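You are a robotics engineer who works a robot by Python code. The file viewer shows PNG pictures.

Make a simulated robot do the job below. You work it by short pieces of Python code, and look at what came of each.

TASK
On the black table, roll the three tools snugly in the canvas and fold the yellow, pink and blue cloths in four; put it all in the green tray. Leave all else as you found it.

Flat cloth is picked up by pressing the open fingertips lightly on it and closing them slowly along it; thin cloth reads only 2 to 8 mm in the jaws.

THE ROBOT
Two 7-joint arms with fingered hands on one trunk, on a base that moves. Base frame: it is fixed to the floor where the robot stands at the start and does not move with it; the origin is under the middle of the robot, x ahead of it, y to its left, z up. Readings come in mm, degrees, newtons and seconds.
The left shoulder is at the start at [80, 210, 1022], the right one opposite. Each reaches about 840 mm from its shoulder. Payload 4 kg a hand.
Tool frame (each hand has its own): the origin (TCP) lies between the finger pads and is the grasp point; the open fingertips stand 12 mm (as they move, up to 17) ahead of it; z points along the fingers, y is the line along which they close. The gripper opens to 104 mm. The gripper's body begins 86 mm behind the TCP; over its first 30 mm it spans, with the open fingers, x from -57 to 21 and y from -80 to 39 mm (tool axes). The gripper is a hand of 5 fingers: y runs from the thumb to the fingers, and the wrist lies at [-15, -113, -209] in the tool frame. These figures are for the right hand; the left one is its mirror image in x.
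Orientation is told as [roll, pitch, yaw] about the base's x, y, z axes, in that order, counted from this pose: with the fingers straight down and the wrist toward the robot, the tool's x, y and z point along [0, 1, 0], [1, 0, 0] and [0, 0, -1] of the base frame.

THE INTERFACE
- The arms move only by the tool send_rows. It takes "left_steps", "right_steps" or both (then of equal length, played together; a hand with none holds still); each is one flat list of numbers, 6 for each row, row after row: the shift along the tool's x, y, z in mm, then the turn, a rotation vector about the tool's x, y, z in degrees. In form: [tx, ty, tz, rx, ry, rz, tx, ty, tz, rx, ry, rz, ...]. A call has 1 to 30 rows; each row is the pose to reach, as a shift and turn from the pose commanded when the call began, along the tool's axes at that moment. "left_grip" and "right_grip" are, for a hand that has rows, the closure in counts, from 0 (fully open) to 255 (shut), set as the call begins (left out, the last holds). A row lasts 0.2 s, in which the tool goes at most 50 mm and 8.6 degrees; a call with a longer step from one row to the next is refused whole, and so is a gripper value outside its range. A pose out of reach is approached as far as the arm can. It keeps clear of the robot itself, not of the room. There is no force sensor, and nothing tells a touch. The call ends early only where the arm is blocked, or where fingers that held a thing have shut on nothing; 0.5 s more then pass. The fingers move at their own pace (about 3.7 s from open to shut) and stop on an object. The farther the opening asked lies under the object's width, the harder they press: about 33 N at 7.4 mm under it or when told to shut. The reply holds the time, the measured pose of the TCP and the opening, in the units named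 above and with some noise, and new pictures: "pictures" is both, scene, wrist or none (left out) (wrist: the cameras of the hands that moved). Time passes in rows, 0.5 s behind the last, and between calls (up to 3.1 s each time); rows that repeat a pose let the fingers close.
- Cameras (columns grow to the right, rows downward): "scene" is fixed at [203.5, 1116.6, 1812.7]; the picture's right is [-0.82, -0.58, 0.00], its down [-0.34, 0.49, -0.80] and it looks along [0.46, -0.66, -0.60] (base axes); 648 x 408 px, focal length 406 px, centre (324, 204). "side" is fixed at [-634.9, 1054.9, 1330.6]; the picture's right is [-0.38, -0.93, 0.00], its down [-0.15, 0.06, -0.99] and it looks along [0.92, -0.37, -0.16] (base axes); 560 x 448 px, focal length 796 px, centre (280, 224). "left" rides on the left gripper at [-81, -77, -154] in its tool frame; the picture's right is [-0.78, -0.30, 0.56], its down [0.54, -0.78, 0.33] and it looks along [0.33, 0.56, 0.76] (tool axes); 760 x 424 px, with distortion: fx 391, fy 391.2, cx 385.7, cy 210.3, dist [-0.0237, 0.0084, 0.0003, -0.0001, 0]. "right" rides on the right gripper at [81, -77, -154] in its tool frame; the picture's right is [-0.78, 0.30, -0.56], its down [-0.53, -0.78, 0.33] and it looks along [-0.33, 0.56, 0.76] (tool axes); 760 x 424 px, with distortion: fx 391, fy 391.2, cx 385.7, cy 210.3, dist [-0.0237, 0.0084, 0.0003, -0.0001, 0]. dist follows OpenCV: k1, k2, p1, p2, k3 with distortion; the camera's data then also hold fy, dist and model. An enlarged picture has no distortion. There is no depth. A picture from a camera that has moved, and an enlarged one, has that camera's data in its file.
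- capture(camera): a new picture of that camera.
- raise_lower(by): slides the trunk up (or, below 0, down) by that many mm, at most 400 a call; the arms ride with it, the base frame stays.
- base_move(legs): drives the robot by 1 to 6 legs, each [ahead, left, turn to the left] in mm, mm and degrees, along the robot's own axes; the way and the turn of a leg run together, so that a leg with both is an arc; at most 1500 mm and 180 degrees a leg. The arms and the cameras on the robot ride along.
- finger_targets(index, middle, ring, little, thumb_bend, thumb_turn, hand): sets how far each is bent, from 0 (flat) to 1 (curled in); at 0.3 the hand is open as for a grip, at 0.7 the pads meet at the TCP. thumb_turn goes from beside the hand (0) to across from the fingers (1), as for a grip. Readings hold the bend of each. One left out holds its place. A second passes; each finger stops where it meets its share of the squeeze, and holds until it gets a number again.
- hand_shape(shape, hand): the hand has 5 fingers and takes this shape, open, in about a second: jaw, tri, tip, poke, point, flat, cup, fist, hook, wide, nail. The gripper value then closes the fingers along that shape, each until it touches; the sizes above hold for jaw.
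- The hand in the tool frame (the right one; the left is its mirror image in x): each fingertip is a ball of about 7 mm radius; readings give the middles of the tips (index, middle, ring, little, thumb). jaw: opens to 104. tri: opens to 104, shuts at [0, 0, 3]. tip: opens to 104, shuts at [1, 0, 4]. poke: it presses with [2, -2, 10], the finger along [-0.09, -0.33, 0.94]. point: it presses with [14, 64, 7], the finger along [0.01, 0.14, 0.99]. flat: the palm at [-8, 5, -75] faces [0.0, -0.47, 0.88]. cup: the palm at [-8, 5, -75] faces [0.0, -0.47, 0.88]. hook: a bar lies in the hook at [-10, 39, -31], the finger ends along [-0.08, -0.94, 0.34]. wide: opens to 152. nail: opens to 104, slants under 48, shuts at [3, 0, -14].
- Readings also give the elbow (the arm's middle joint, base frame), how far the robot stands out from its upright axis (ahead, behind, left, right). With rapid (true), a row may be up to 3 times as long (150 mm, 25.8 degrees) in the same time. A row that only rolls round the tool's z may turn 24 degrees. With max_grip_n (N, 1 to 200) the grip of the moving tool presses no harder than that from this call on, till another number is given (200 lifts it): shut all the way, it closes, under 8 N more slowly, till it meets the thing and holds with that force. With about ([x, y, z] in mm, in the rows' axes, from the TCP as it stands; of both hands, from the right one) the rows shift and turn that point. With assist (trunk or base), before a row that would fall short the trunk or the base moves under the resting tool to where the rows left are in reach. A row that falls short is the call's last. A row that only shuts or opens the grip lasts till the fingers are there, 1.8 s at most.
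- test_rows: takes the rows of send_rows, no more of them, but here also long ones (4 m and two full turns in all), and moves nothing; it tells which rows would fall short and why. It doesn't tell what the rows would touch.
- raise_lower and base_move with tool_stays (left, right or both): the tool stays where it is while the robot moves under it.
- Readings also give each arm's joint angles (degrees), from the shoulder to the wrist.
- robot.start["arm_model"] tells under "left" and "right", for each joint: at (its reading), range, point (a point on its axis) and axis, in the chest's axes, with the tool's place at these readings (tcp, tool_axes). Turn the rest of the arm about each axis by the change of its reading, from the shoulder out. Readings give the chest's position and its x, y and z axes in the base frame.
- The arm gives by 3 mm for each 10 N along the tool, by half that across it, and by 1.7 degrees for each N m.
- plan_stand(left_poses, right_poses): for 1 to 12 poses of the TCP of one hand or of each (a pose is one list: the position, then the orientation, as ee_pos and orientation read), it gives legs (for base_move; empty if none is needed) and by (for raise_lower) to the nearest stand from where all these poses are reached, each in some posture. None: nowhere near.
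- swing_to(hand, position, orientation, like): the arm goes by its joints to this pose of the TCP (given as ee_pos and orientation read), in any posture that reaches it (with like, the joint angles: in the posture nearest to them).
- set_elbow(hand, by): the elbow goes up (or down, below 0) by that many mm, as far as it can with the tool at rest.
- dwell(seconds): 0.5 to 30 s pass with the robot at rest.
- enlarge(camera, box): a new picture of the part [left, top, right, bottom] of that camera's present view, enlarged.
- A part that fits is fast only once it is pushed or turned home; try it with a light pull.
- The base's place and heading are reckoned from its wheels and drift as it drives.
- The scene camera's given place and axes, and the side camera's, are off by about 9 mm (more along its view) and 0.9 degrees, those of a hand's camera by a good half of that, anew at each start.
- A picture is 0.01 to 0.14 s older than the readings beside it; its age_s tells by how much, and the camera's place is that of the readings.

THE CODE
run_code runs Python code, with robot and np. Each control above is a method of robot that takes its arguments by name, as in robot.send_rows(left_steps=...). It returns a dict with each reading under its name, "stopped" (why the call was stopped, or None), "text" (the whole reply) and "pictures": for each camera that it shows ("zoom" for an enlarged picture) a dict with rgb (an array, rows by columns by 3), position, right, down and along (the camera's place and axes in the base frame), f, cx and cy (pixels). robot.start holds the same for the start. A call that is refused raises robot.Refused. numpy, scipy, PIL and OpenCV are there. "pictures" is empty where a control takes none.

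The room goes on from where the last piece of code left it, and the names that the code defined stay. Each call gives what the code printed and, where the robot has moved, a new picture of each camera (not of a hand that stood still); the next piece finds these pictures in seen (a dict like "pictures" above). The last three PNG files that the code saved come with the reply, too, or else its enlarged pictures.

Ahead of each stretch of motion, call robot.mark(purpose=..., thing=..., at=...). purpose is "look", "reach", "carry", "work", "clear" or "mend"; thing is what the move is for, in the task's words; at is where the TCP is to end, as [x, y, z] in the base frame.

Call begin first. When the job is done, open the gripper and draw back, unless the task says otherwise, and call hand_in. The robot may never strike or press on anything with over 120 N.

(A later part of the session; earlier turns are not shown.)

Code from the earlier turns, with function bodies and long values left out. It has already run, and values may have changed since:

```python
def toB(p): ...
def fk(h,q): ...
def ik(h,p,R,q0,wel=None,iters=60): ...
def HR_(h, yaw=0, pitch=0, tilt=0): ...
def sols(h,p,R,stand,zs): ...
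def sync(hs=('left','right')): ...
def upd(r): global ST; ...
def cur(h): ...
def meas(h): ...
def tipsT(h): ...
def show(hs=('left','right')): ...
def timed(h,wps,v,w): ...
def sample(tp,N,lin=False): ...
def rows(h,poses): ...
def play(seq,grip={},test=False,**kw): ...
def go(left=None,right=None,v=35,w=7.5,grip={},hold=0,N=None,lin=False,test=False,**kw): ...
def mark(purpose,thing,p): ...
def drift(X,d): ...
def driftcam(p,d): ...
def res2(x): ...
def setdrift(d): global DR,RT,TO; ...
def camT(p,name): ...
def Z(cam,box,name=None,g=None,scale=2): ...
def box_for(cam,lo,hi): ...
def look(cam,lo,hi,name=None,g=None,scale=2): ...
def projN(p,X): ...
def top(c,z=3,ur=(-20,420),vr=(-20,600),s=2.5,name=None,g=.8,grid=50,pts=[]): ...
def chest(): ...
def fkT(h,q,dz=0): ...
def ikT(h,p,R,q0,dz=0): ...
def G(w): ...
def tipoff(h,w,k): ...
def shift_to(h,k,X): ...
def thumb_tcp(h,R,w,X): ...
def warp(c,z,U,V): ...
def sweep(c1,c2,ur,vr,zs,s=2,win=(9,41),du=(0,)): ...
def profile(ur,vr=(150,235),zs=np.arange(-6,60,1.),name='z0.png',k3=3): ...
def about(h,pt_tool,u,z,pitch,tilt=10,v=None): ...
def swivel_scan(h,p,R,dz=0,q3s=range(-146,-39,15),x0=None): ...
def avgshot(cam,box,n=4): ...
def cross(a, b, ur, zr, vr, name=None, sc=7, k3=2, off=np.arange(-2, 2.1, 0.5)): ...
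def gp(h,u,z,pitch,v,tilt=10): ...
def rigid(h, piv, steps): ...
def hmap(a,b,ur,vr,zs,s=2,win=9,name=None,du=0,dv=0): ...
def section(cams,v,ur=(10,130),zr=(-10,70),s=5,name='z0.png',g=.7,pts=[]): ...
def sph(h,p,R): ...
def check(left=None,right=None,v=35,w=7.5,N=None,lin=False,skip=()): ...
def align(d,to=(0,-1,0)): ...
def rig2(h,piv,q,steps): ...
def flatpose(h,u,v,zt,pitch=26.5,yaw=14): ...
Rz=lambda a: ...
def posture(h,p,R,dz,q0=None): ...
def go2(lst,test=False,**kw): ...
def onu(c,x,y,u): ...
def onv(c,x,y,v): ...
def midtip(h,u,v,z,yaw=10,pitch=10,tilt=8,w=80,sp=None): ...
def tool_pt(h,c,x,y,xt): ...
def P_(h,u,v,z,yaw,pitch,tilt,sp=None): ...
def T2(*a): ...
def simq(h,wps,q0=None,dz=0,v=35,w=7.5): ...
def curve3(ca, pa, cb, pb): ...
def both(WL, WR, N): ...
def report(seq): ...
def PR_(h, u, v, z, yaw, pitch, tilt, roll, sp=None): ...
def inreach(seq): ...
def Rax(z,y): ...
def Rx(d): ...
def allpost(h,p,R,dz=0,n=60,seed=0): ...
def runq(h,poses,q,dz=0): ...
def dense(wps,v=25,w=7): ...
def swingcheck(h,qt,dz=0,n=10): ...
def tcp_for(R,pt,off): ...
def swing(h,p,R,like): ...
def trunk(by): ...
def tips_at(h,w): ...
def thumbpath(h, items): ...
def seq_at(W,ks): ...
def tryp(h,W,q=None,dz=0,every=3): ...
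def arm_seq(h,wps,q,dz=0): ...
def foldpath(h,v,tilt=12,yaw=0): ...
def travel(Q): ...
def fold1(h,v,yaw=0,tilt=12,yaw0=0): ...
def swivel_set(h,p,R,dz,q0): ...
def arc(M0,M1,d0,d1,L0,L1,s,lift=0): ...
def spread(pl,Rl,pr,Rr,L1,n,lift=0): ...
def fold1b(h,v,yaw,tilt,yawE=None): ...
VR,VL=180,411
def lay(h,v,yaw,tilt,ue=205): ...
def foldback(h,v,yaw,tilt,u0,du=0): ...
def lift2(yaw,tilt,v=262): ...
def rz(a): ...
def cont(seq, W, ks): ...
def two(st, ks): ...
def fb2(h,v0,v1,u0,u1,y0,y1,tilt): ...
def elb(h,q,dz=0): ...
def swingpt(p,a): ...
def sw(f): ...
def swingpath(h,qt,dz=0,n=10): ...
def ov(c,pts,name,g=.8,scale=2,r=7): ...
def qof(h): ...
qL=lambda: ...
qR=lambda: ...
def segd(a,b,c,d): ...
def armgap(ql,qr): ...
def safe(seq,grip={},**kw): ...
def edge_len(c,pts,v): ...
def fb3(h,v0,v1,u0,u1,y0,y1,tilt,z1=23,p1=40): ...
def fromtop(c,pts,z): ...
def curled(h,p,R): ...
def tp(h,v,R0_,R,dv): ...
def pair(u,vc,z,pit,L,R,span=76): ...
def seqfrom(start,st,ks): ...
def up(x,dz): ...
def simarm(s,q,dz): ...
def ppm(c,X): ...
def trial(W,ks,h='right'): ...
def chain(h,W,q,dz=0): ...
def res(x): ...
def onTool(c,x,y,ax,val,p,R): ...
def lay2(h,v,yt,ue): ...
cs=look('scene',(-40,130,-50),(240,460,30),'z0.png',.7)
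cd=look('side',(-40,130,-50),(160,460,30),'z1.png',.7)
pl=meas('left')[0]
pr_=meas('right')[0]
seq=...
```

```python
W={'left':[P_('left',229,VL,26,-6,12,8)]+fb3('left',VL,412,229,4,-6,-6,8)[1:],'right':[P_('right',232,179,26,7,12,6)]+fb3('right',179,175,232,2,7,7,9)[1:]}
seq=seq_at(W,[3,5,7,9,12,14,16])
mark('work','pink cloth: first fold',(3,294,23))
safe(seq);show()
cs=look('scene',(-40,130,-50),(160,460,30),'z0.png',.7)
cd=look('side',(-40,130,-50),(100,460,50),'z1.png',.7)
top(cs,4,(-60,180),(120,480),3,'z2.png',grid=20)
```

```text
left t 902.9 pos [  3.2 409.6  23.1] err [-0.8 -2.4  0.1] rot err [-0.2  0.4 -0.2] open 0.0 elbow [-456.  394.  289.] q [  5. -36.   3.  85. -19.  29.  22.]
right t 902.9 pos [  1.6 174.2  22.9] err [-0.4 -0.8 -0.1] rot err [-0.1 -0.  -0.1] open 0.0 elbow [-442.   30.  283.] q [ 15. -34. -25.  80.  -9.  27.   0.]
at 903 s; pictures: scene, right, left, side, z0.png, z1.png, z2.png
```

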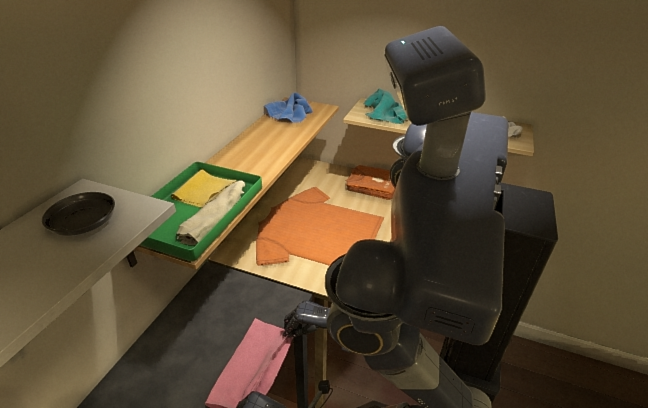

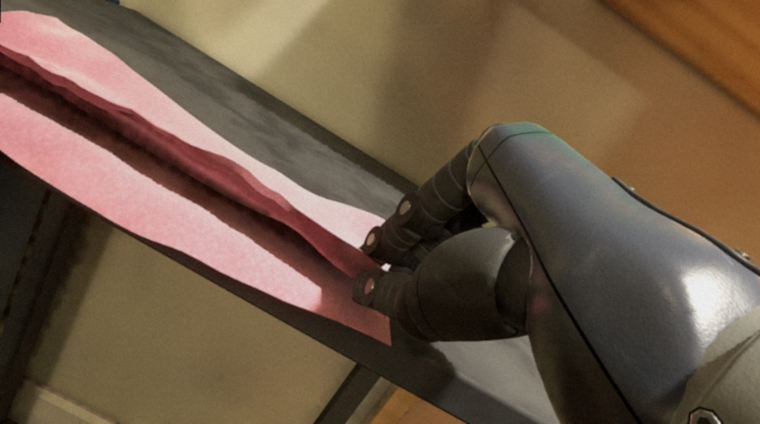

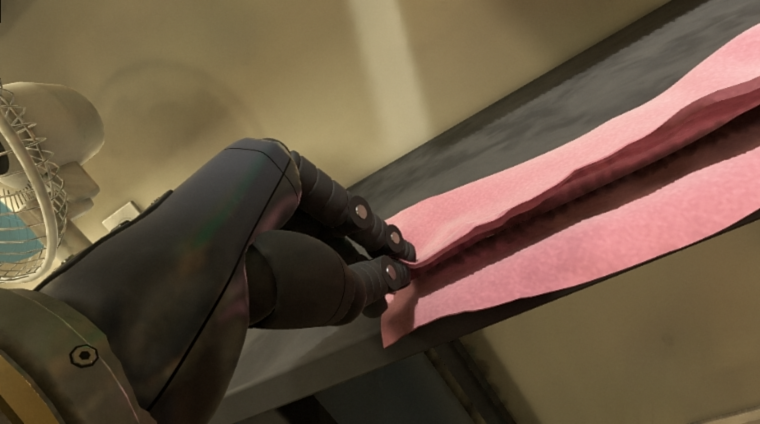

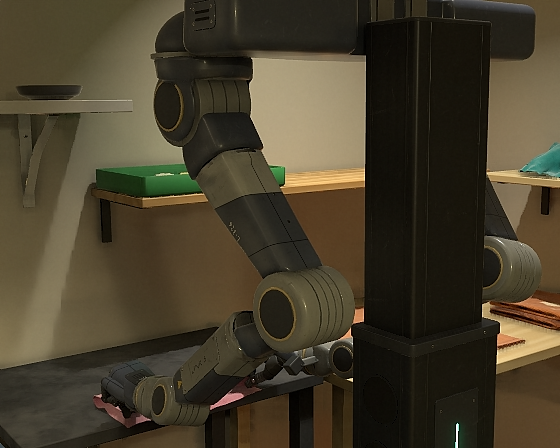

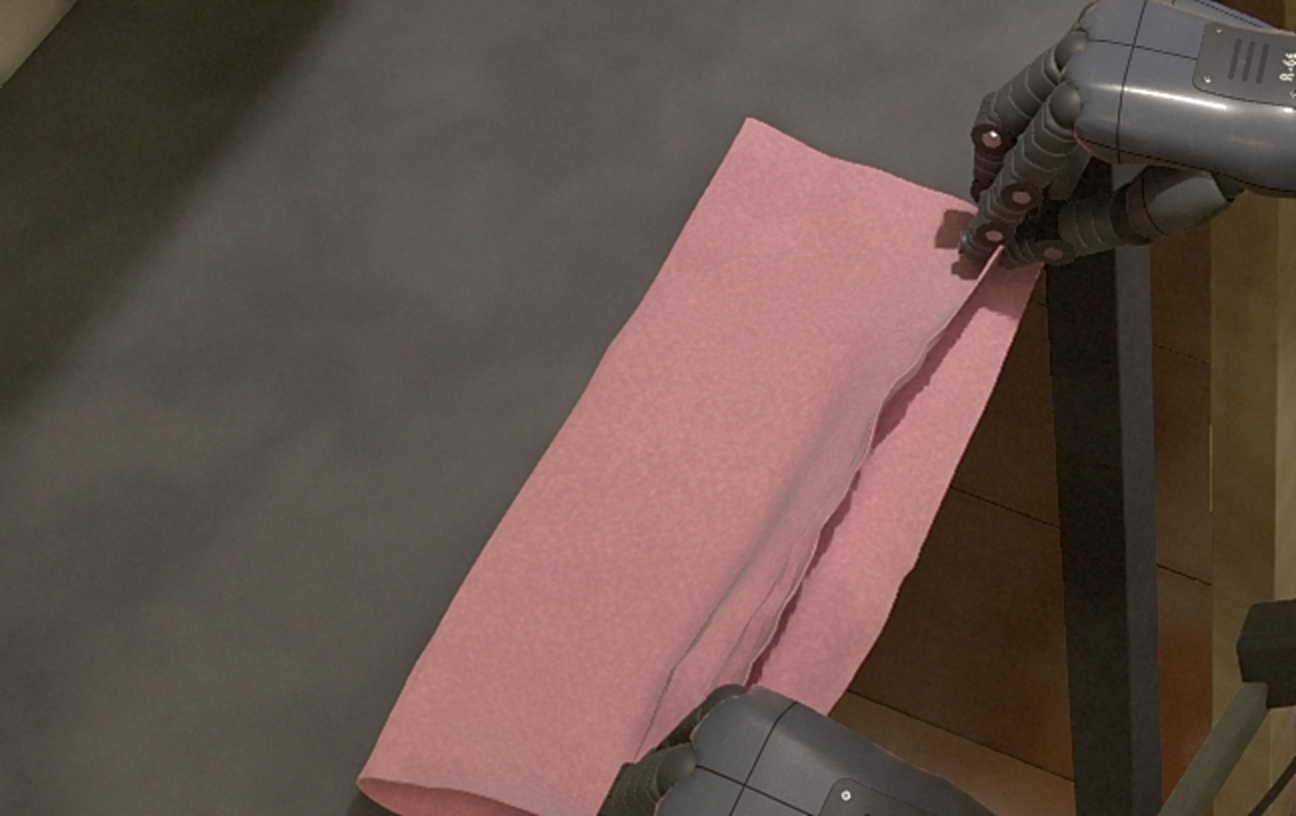

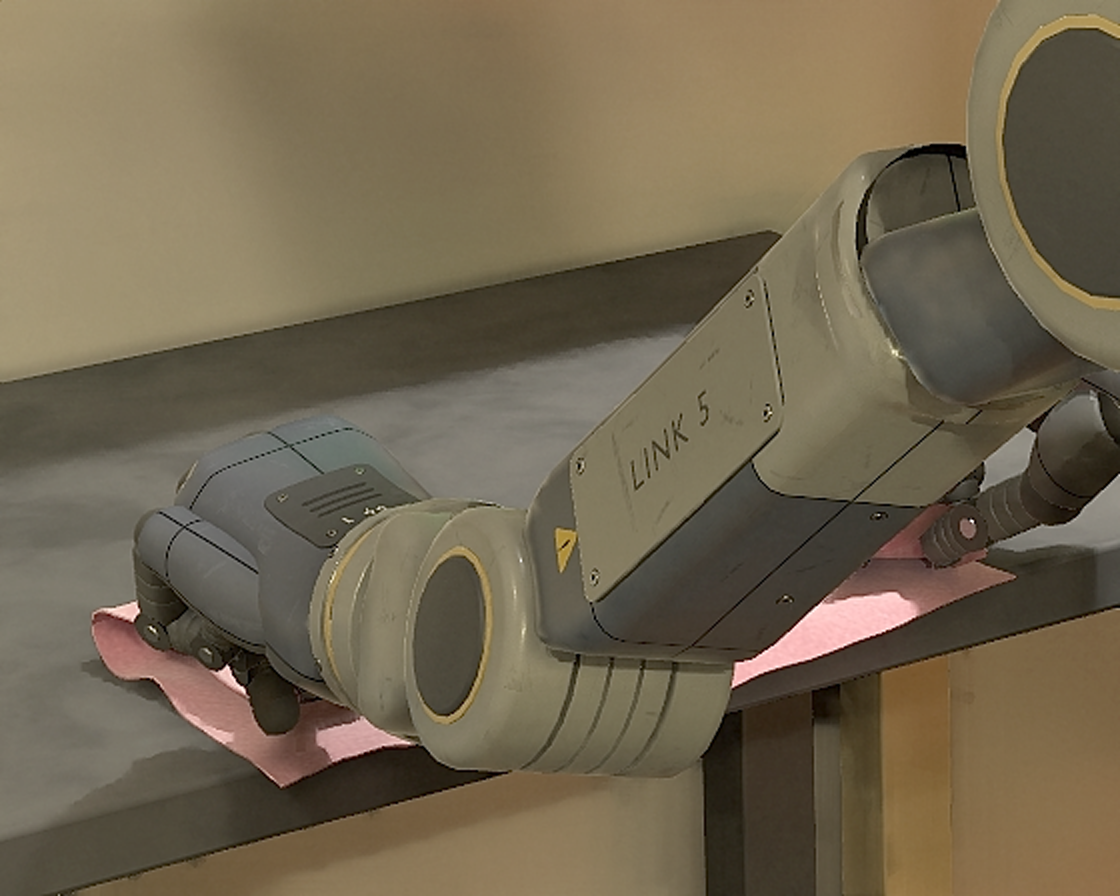

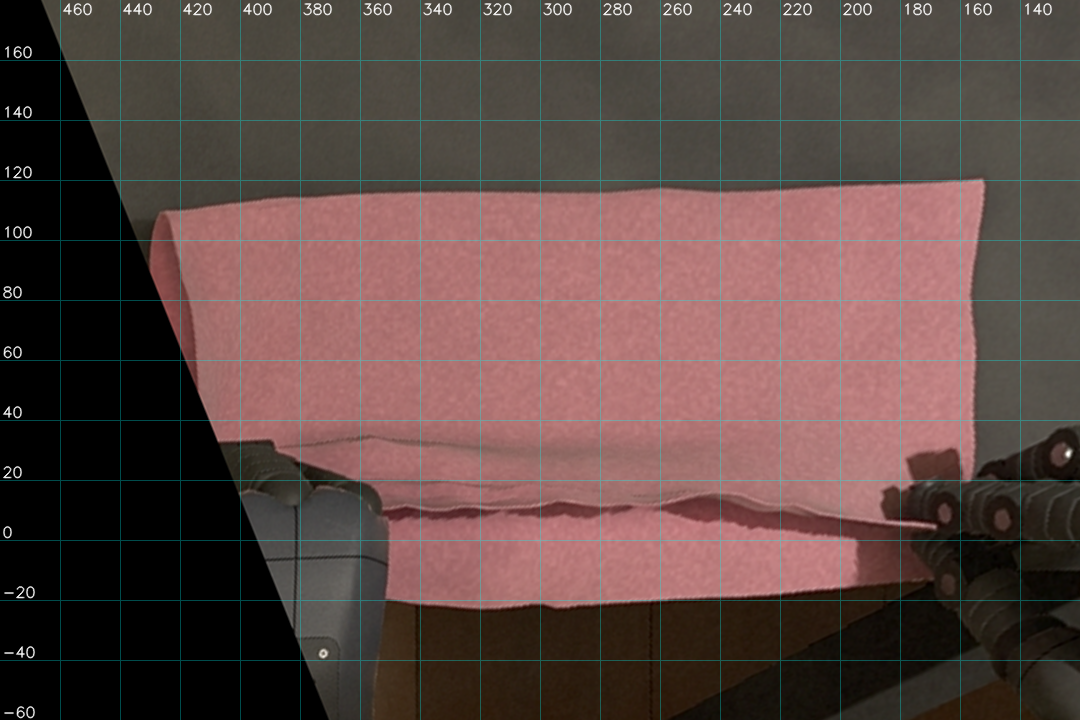

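```python
cl=Z('left',(330,150,640,400),'z0.png',.8)
cr=Z('right',(150,150,460,400),'z1.png',.8)
cd1=look('side',(-30,400,-15),(120,440,35),'z2.png',.7)
```

```text
at 903 s; pictures: z0.png, z1.png, z2.png
```

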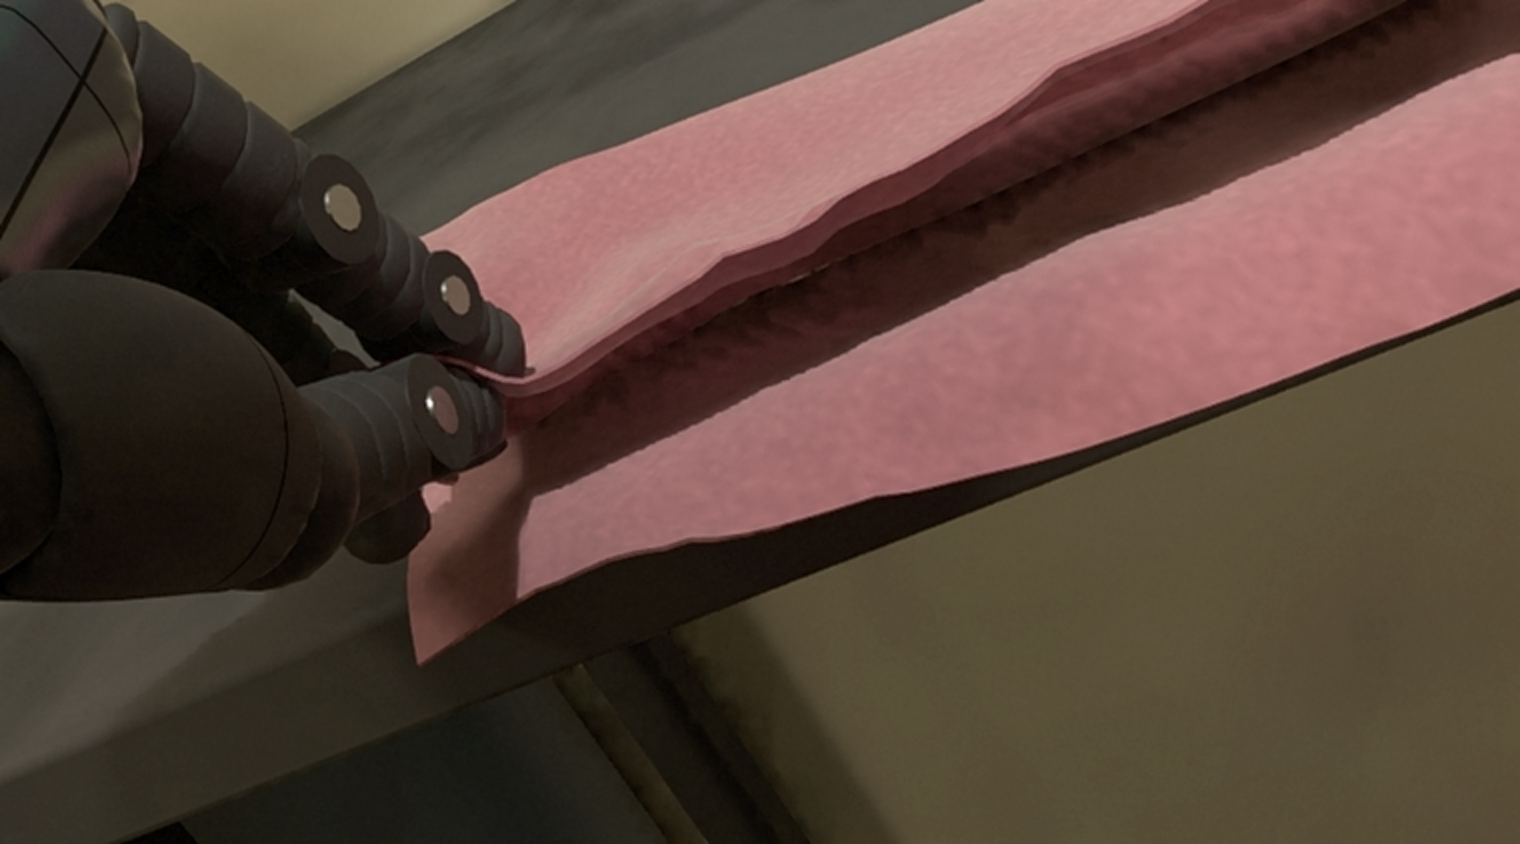

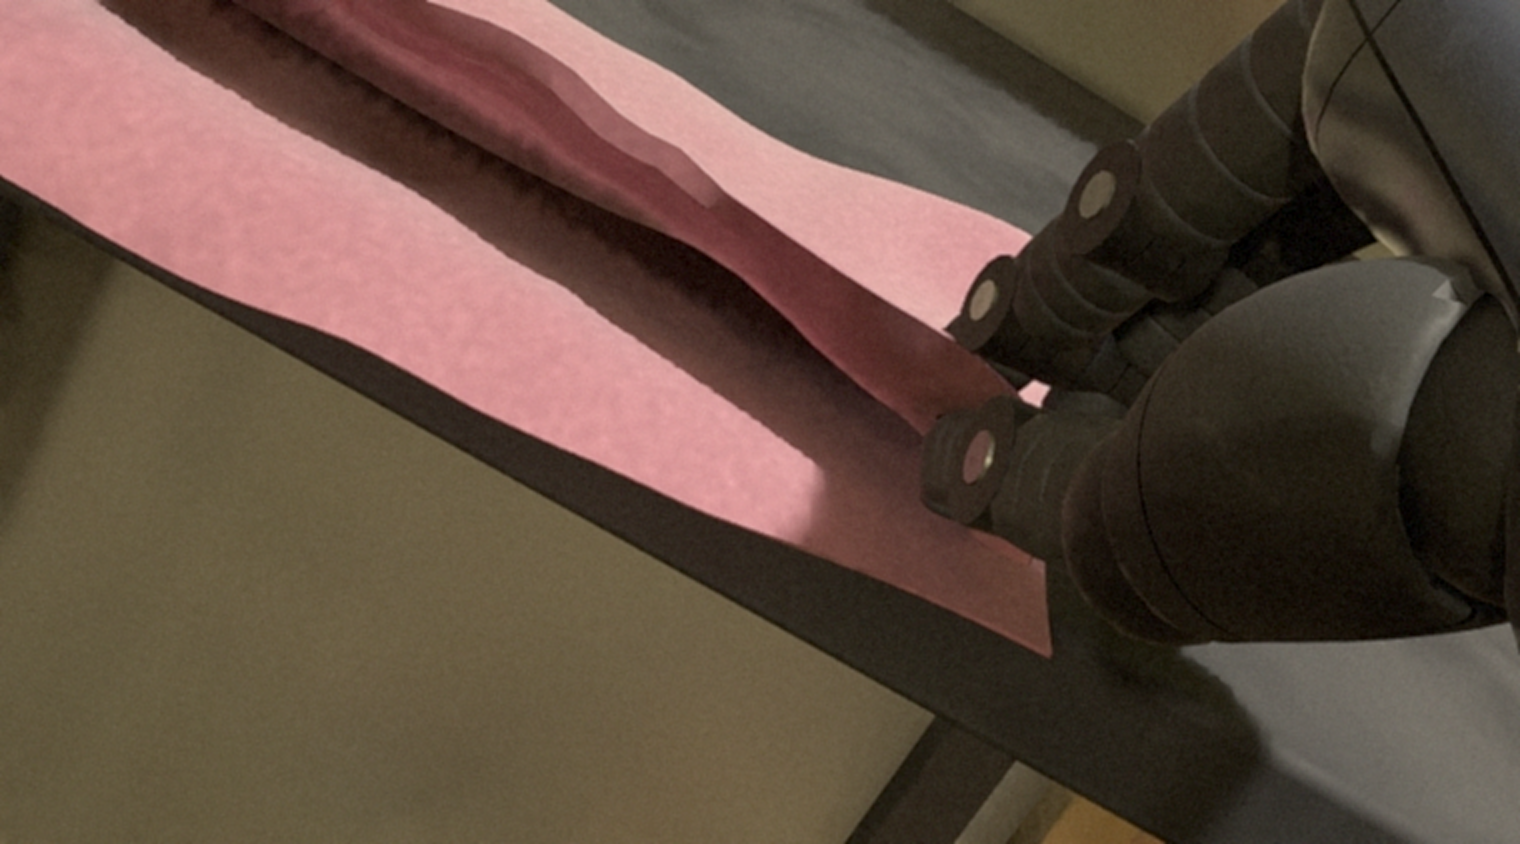

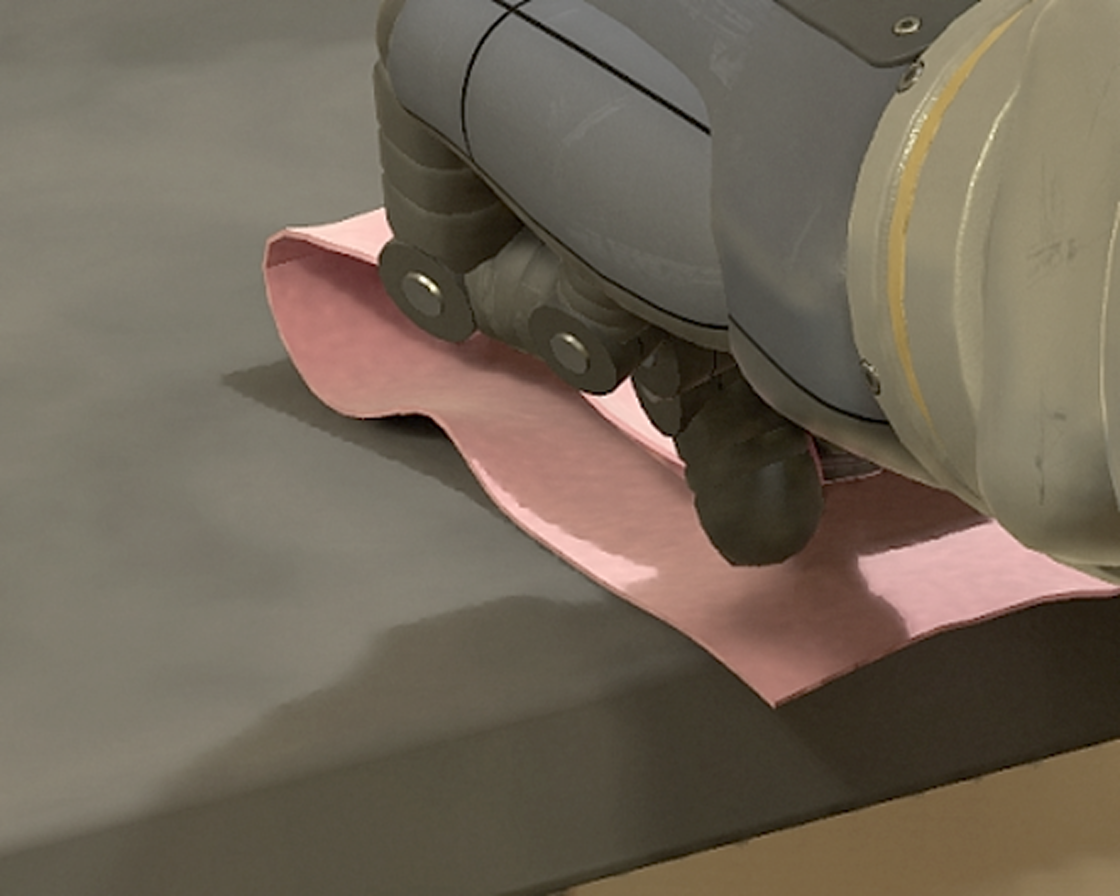

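```python
print('BL',T2((cl,420,665),(cd1,775,707)),'BR',T2((cr,1051,657),(cd,1016,576)))
print('fold left',T2((cs,360,778),(cd1,268,245)))
print('top hem R',curve3(cr,[(1010,385),(945,333),(830,270),(720,190),(680,150),(560,65),(470,15)],cs,[(1003,243),(975,285),(940,335),(905,375),(880,410),(868,450),(840,505),(810,555),(790,605),(750,680)]))
print('top hem L',curve3(cl,[(720,258),(810,222),(900,175),(1000,115),(1060,68),(1150,30)],cs,[(880,410),(868,450),(840,505),(810,555),(790,605),(765,650),(750,680),(720,740)]))
print('bottom R',curve3(cr,[(950,610),(800,545),(600,465),(400,365),(200,288),(20,188)],cs,[(1045,255),(1030,295),(995,375),(960,465),(935,515),(915,565),(890,615),(860,670),(830,712)]))
```

```text
BL (array([-17.1, 421. ,  -1.2]), [1.3, 1.3]) BR (array([-14.8, 154.3,   3.4]), [0.1, 0.1])
fold left (array([104.1, 429.2,  15.4]), [0.1, 0.1])
top hem R [[-3.0, 179.5, 28.4, 2.3], [-4.6, 189.1, 32.1, 0.1], [-2.5, 206.6, 30.8, 0.2], [-0.9, 224.8, 32.0, 0.1], [-0.3, 232.1, 33.7, 0.0], [3.3, 251.8, 34.2, 0.1], [4.2, 265.7, 33.3, 0.0]]
top hem L [[1.0, 357.6, 29.0, 0.0], [1.7, 345.2, 27.7, 0.1], [1.5, 332.5, 28.3, 0.1], [3.0, 318.6, 29.2, 0.0], [2.1, 310.3, 31.8, 0.1], [1.9, 299.6, 31.2, 0.0]]
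bottom R [[-11.3, 168.8, 0.0, 0.1], [-13.0, 191.2, -1.6, 0.2], [-14.4, 219.3, -4.8, 0.0], [-17.3, 247.3, -4.5, 0.2], [-17.4, 273.3, -8.5, 0.1], [-19.1, 296.9, -7.5, 0.1]]
at 903 s; pictures: none, as the robot has not moved
```

```python
RL=HR_('left',-6,44,8);RR=HR_('right',7,43,9)
seq=seq_at({'left':[(np.array([-2,415,21.]),RL),(np.array([-5,416,18.]),RL)],'right':[(np.array([-4,174,20.5]),RR),(np.array([-7,173,17.]),RR)]},[2,3])
mark('work','pink cloth: lay the edge down',(-6,294,17));safe(seq)
tl=cur('left')[0]+RL@tips_at('left',0)[2];tr=cur('right')[0]+RR@tips_at('right',0)[2];print(tl,tr)
WL=thumbpath('left',[(tl+[0,0,1],RL,11),(tl+[-13,0,1],RL,25),(tl+[-45,-2,2],RL,44)])
WR=thumbpath('right',[(tr+[0,0,0],RR,11),(tr+[-12,-1,0],RR,25),(tr+[-43,-10,2],RR,40)])
s=seq_at({'left':WL,'right':WR},[2,5,9]);report(s)
mark('clear','pink cloth',WL[-1][0]);safe(s,{'left':G(46),'right':G(40)})
show()
cs=look('scene',(-40,140,-20),(40,230,30),'z0.png',.7)
cl=Z('left',(330,120,700,400),'z1.png',.9)
cs1=look('scene',(-40,130,-50),(160,460,30));top(cs1,4,(-60,180),(120,480),3,'z2.png',grid=20)
```

```text
[ -8.6 415.2  10.3] [-10.9 173.    9.4]
rows 9 span 243 251 {'hands': (85, 2, (0, 0)), 'rtable': (41, 0, 8)}
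left t 906.4 pos [-34.1 414.5  36. ] err [ 0.2 -1.1  0.7] rot err [-0.2  0.2 -0. ] open 46.8 elbow [-476.  383.  309.] q [  8. -41.   4.  84. -19.  40.  22.]
right t 906.4 pos [-35.4 163.5  32.6] err [ 0.1 -1.3 -0. ] rot err [-0.2  0.1 -0. ] open 42.0 elbow [-466.   21.  303.] q [ 10. -40. -20.  82. -10.  35.   1.]
at 906 s; pictures: scene, right, left, side, z0.png, z1.png, z2.png
```

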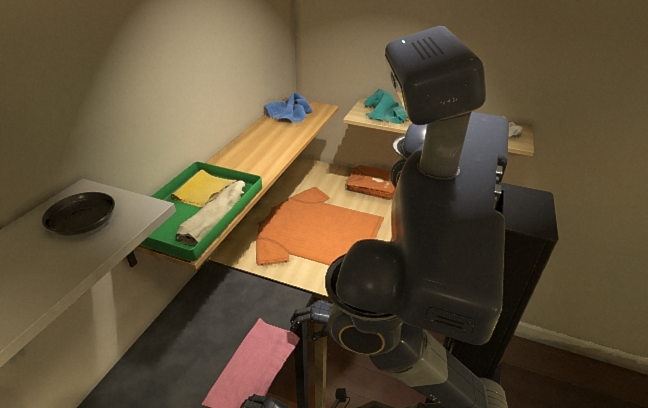

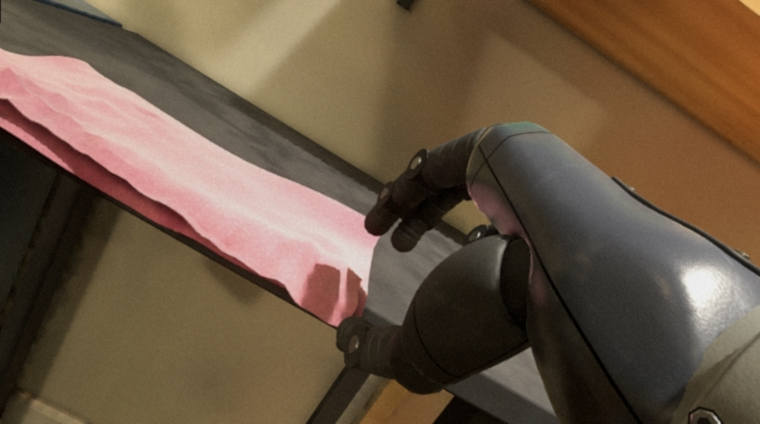

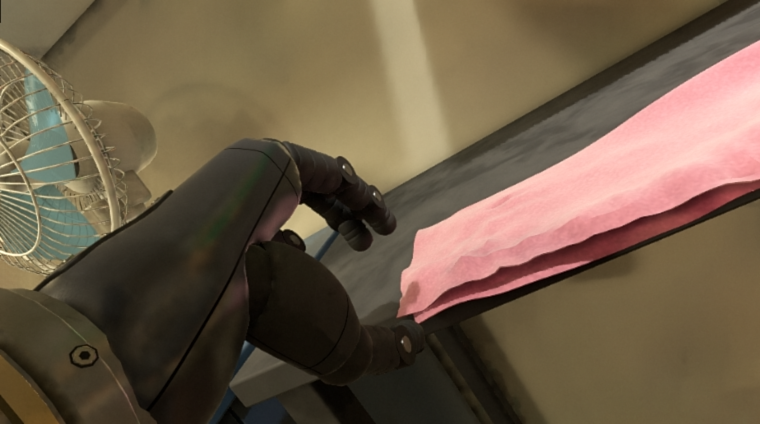

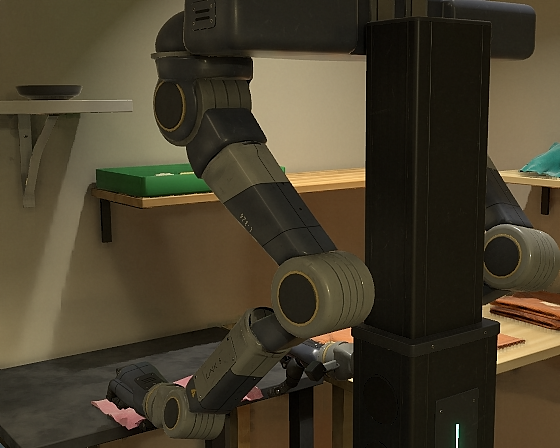

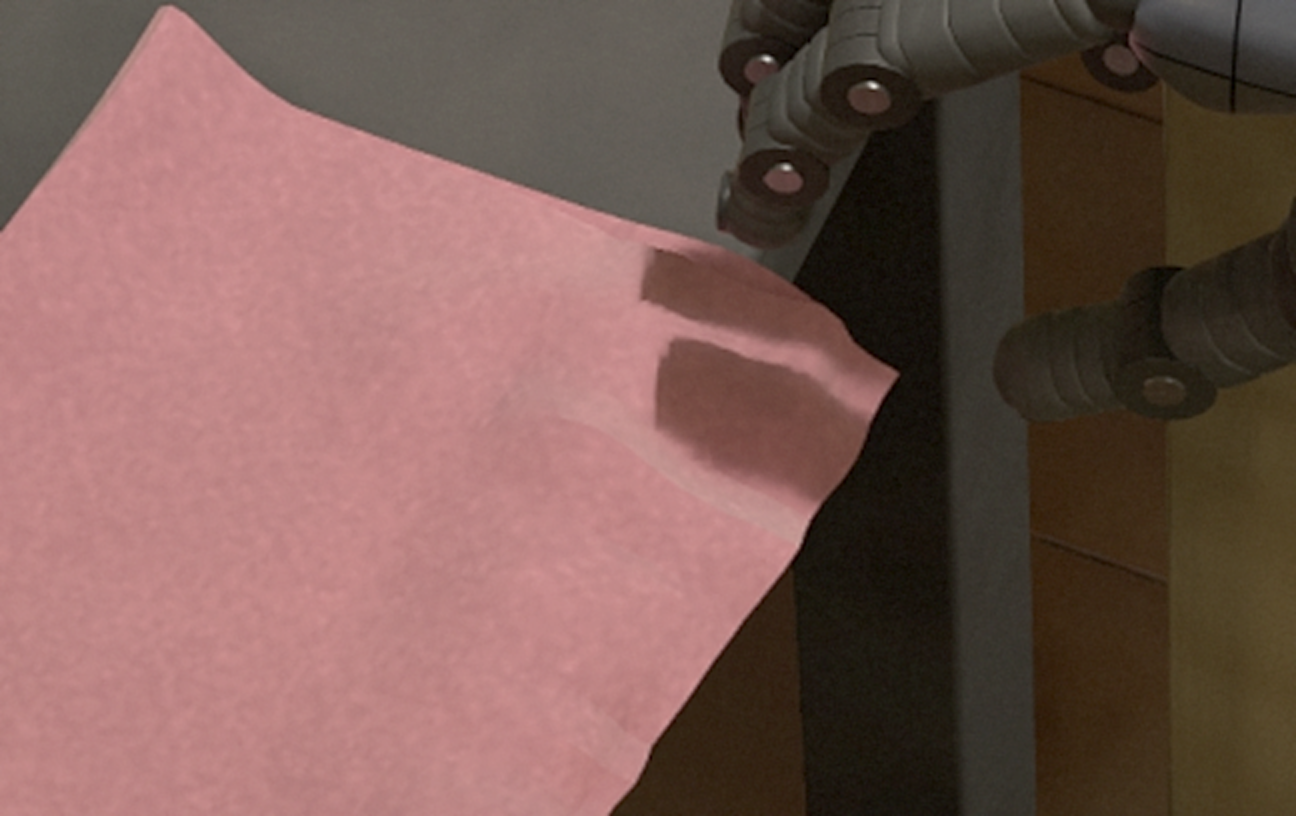

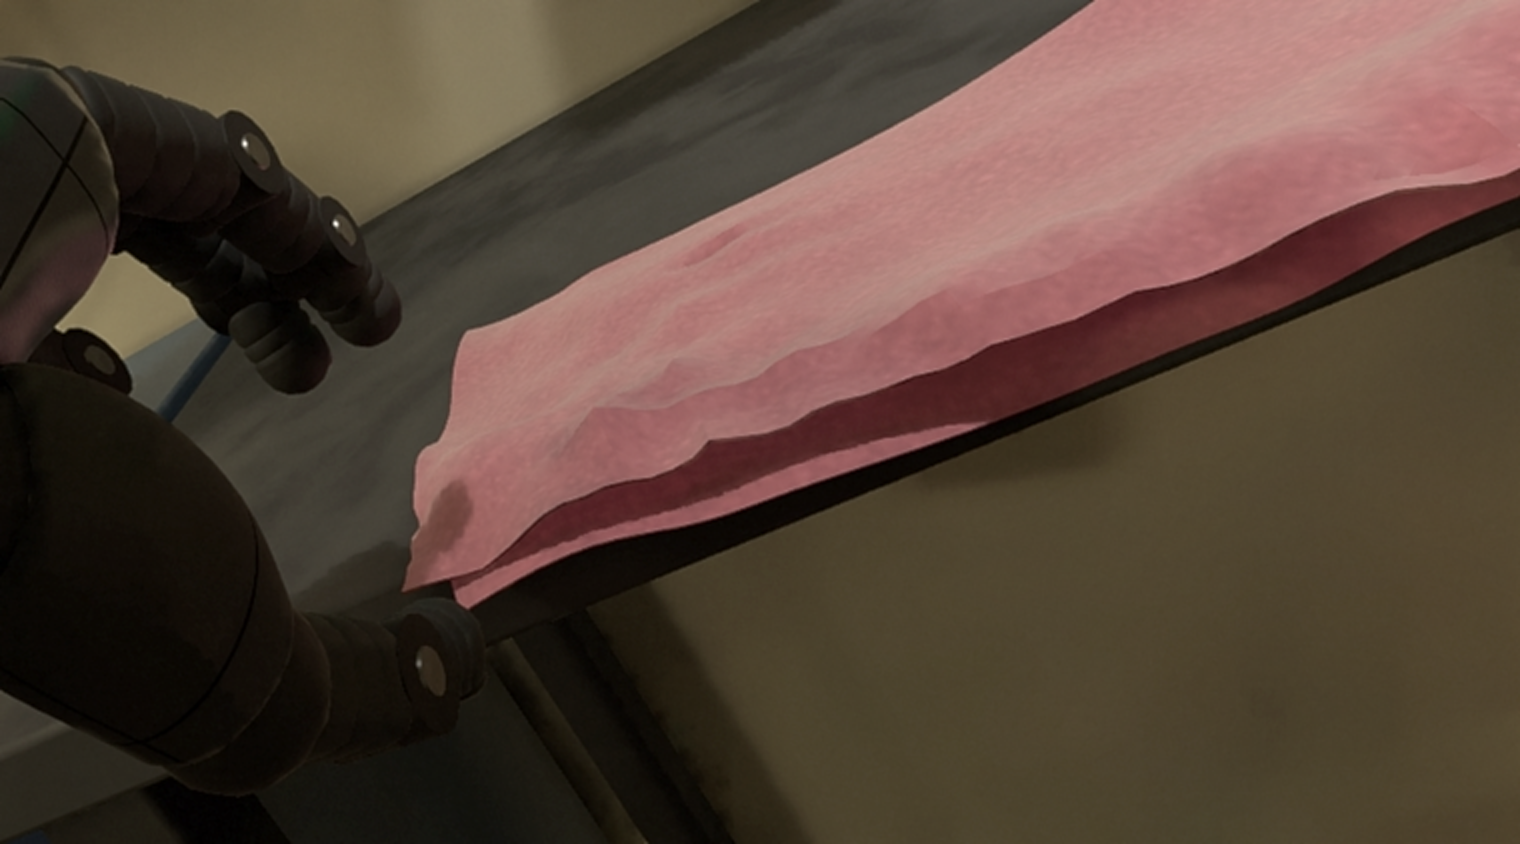

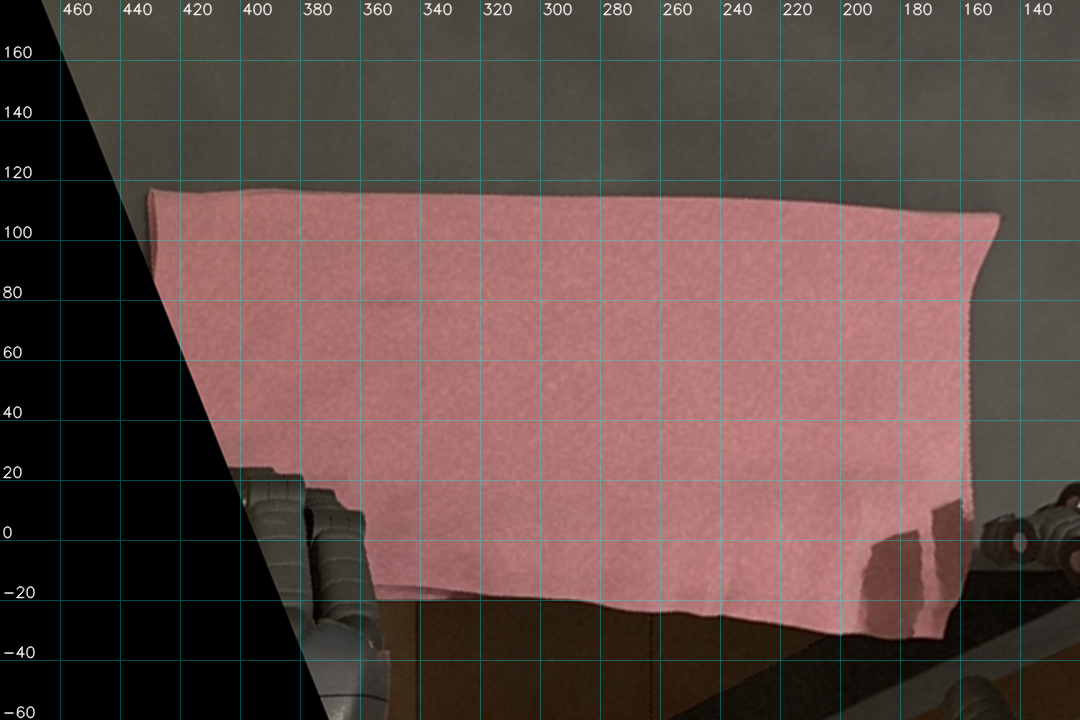

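```python
cr=Z('right',(150,170,420,380),'z0.png',.8)
cd=look('side',(-40,140,-30),(110,230,30),'z1.png',.7)
cs=look('scene',(-40,140,-20),(120,230,30),'z2.png',.7)
```

```text
at 906 s; pictures: z0.png, z1.png, z2.png
```

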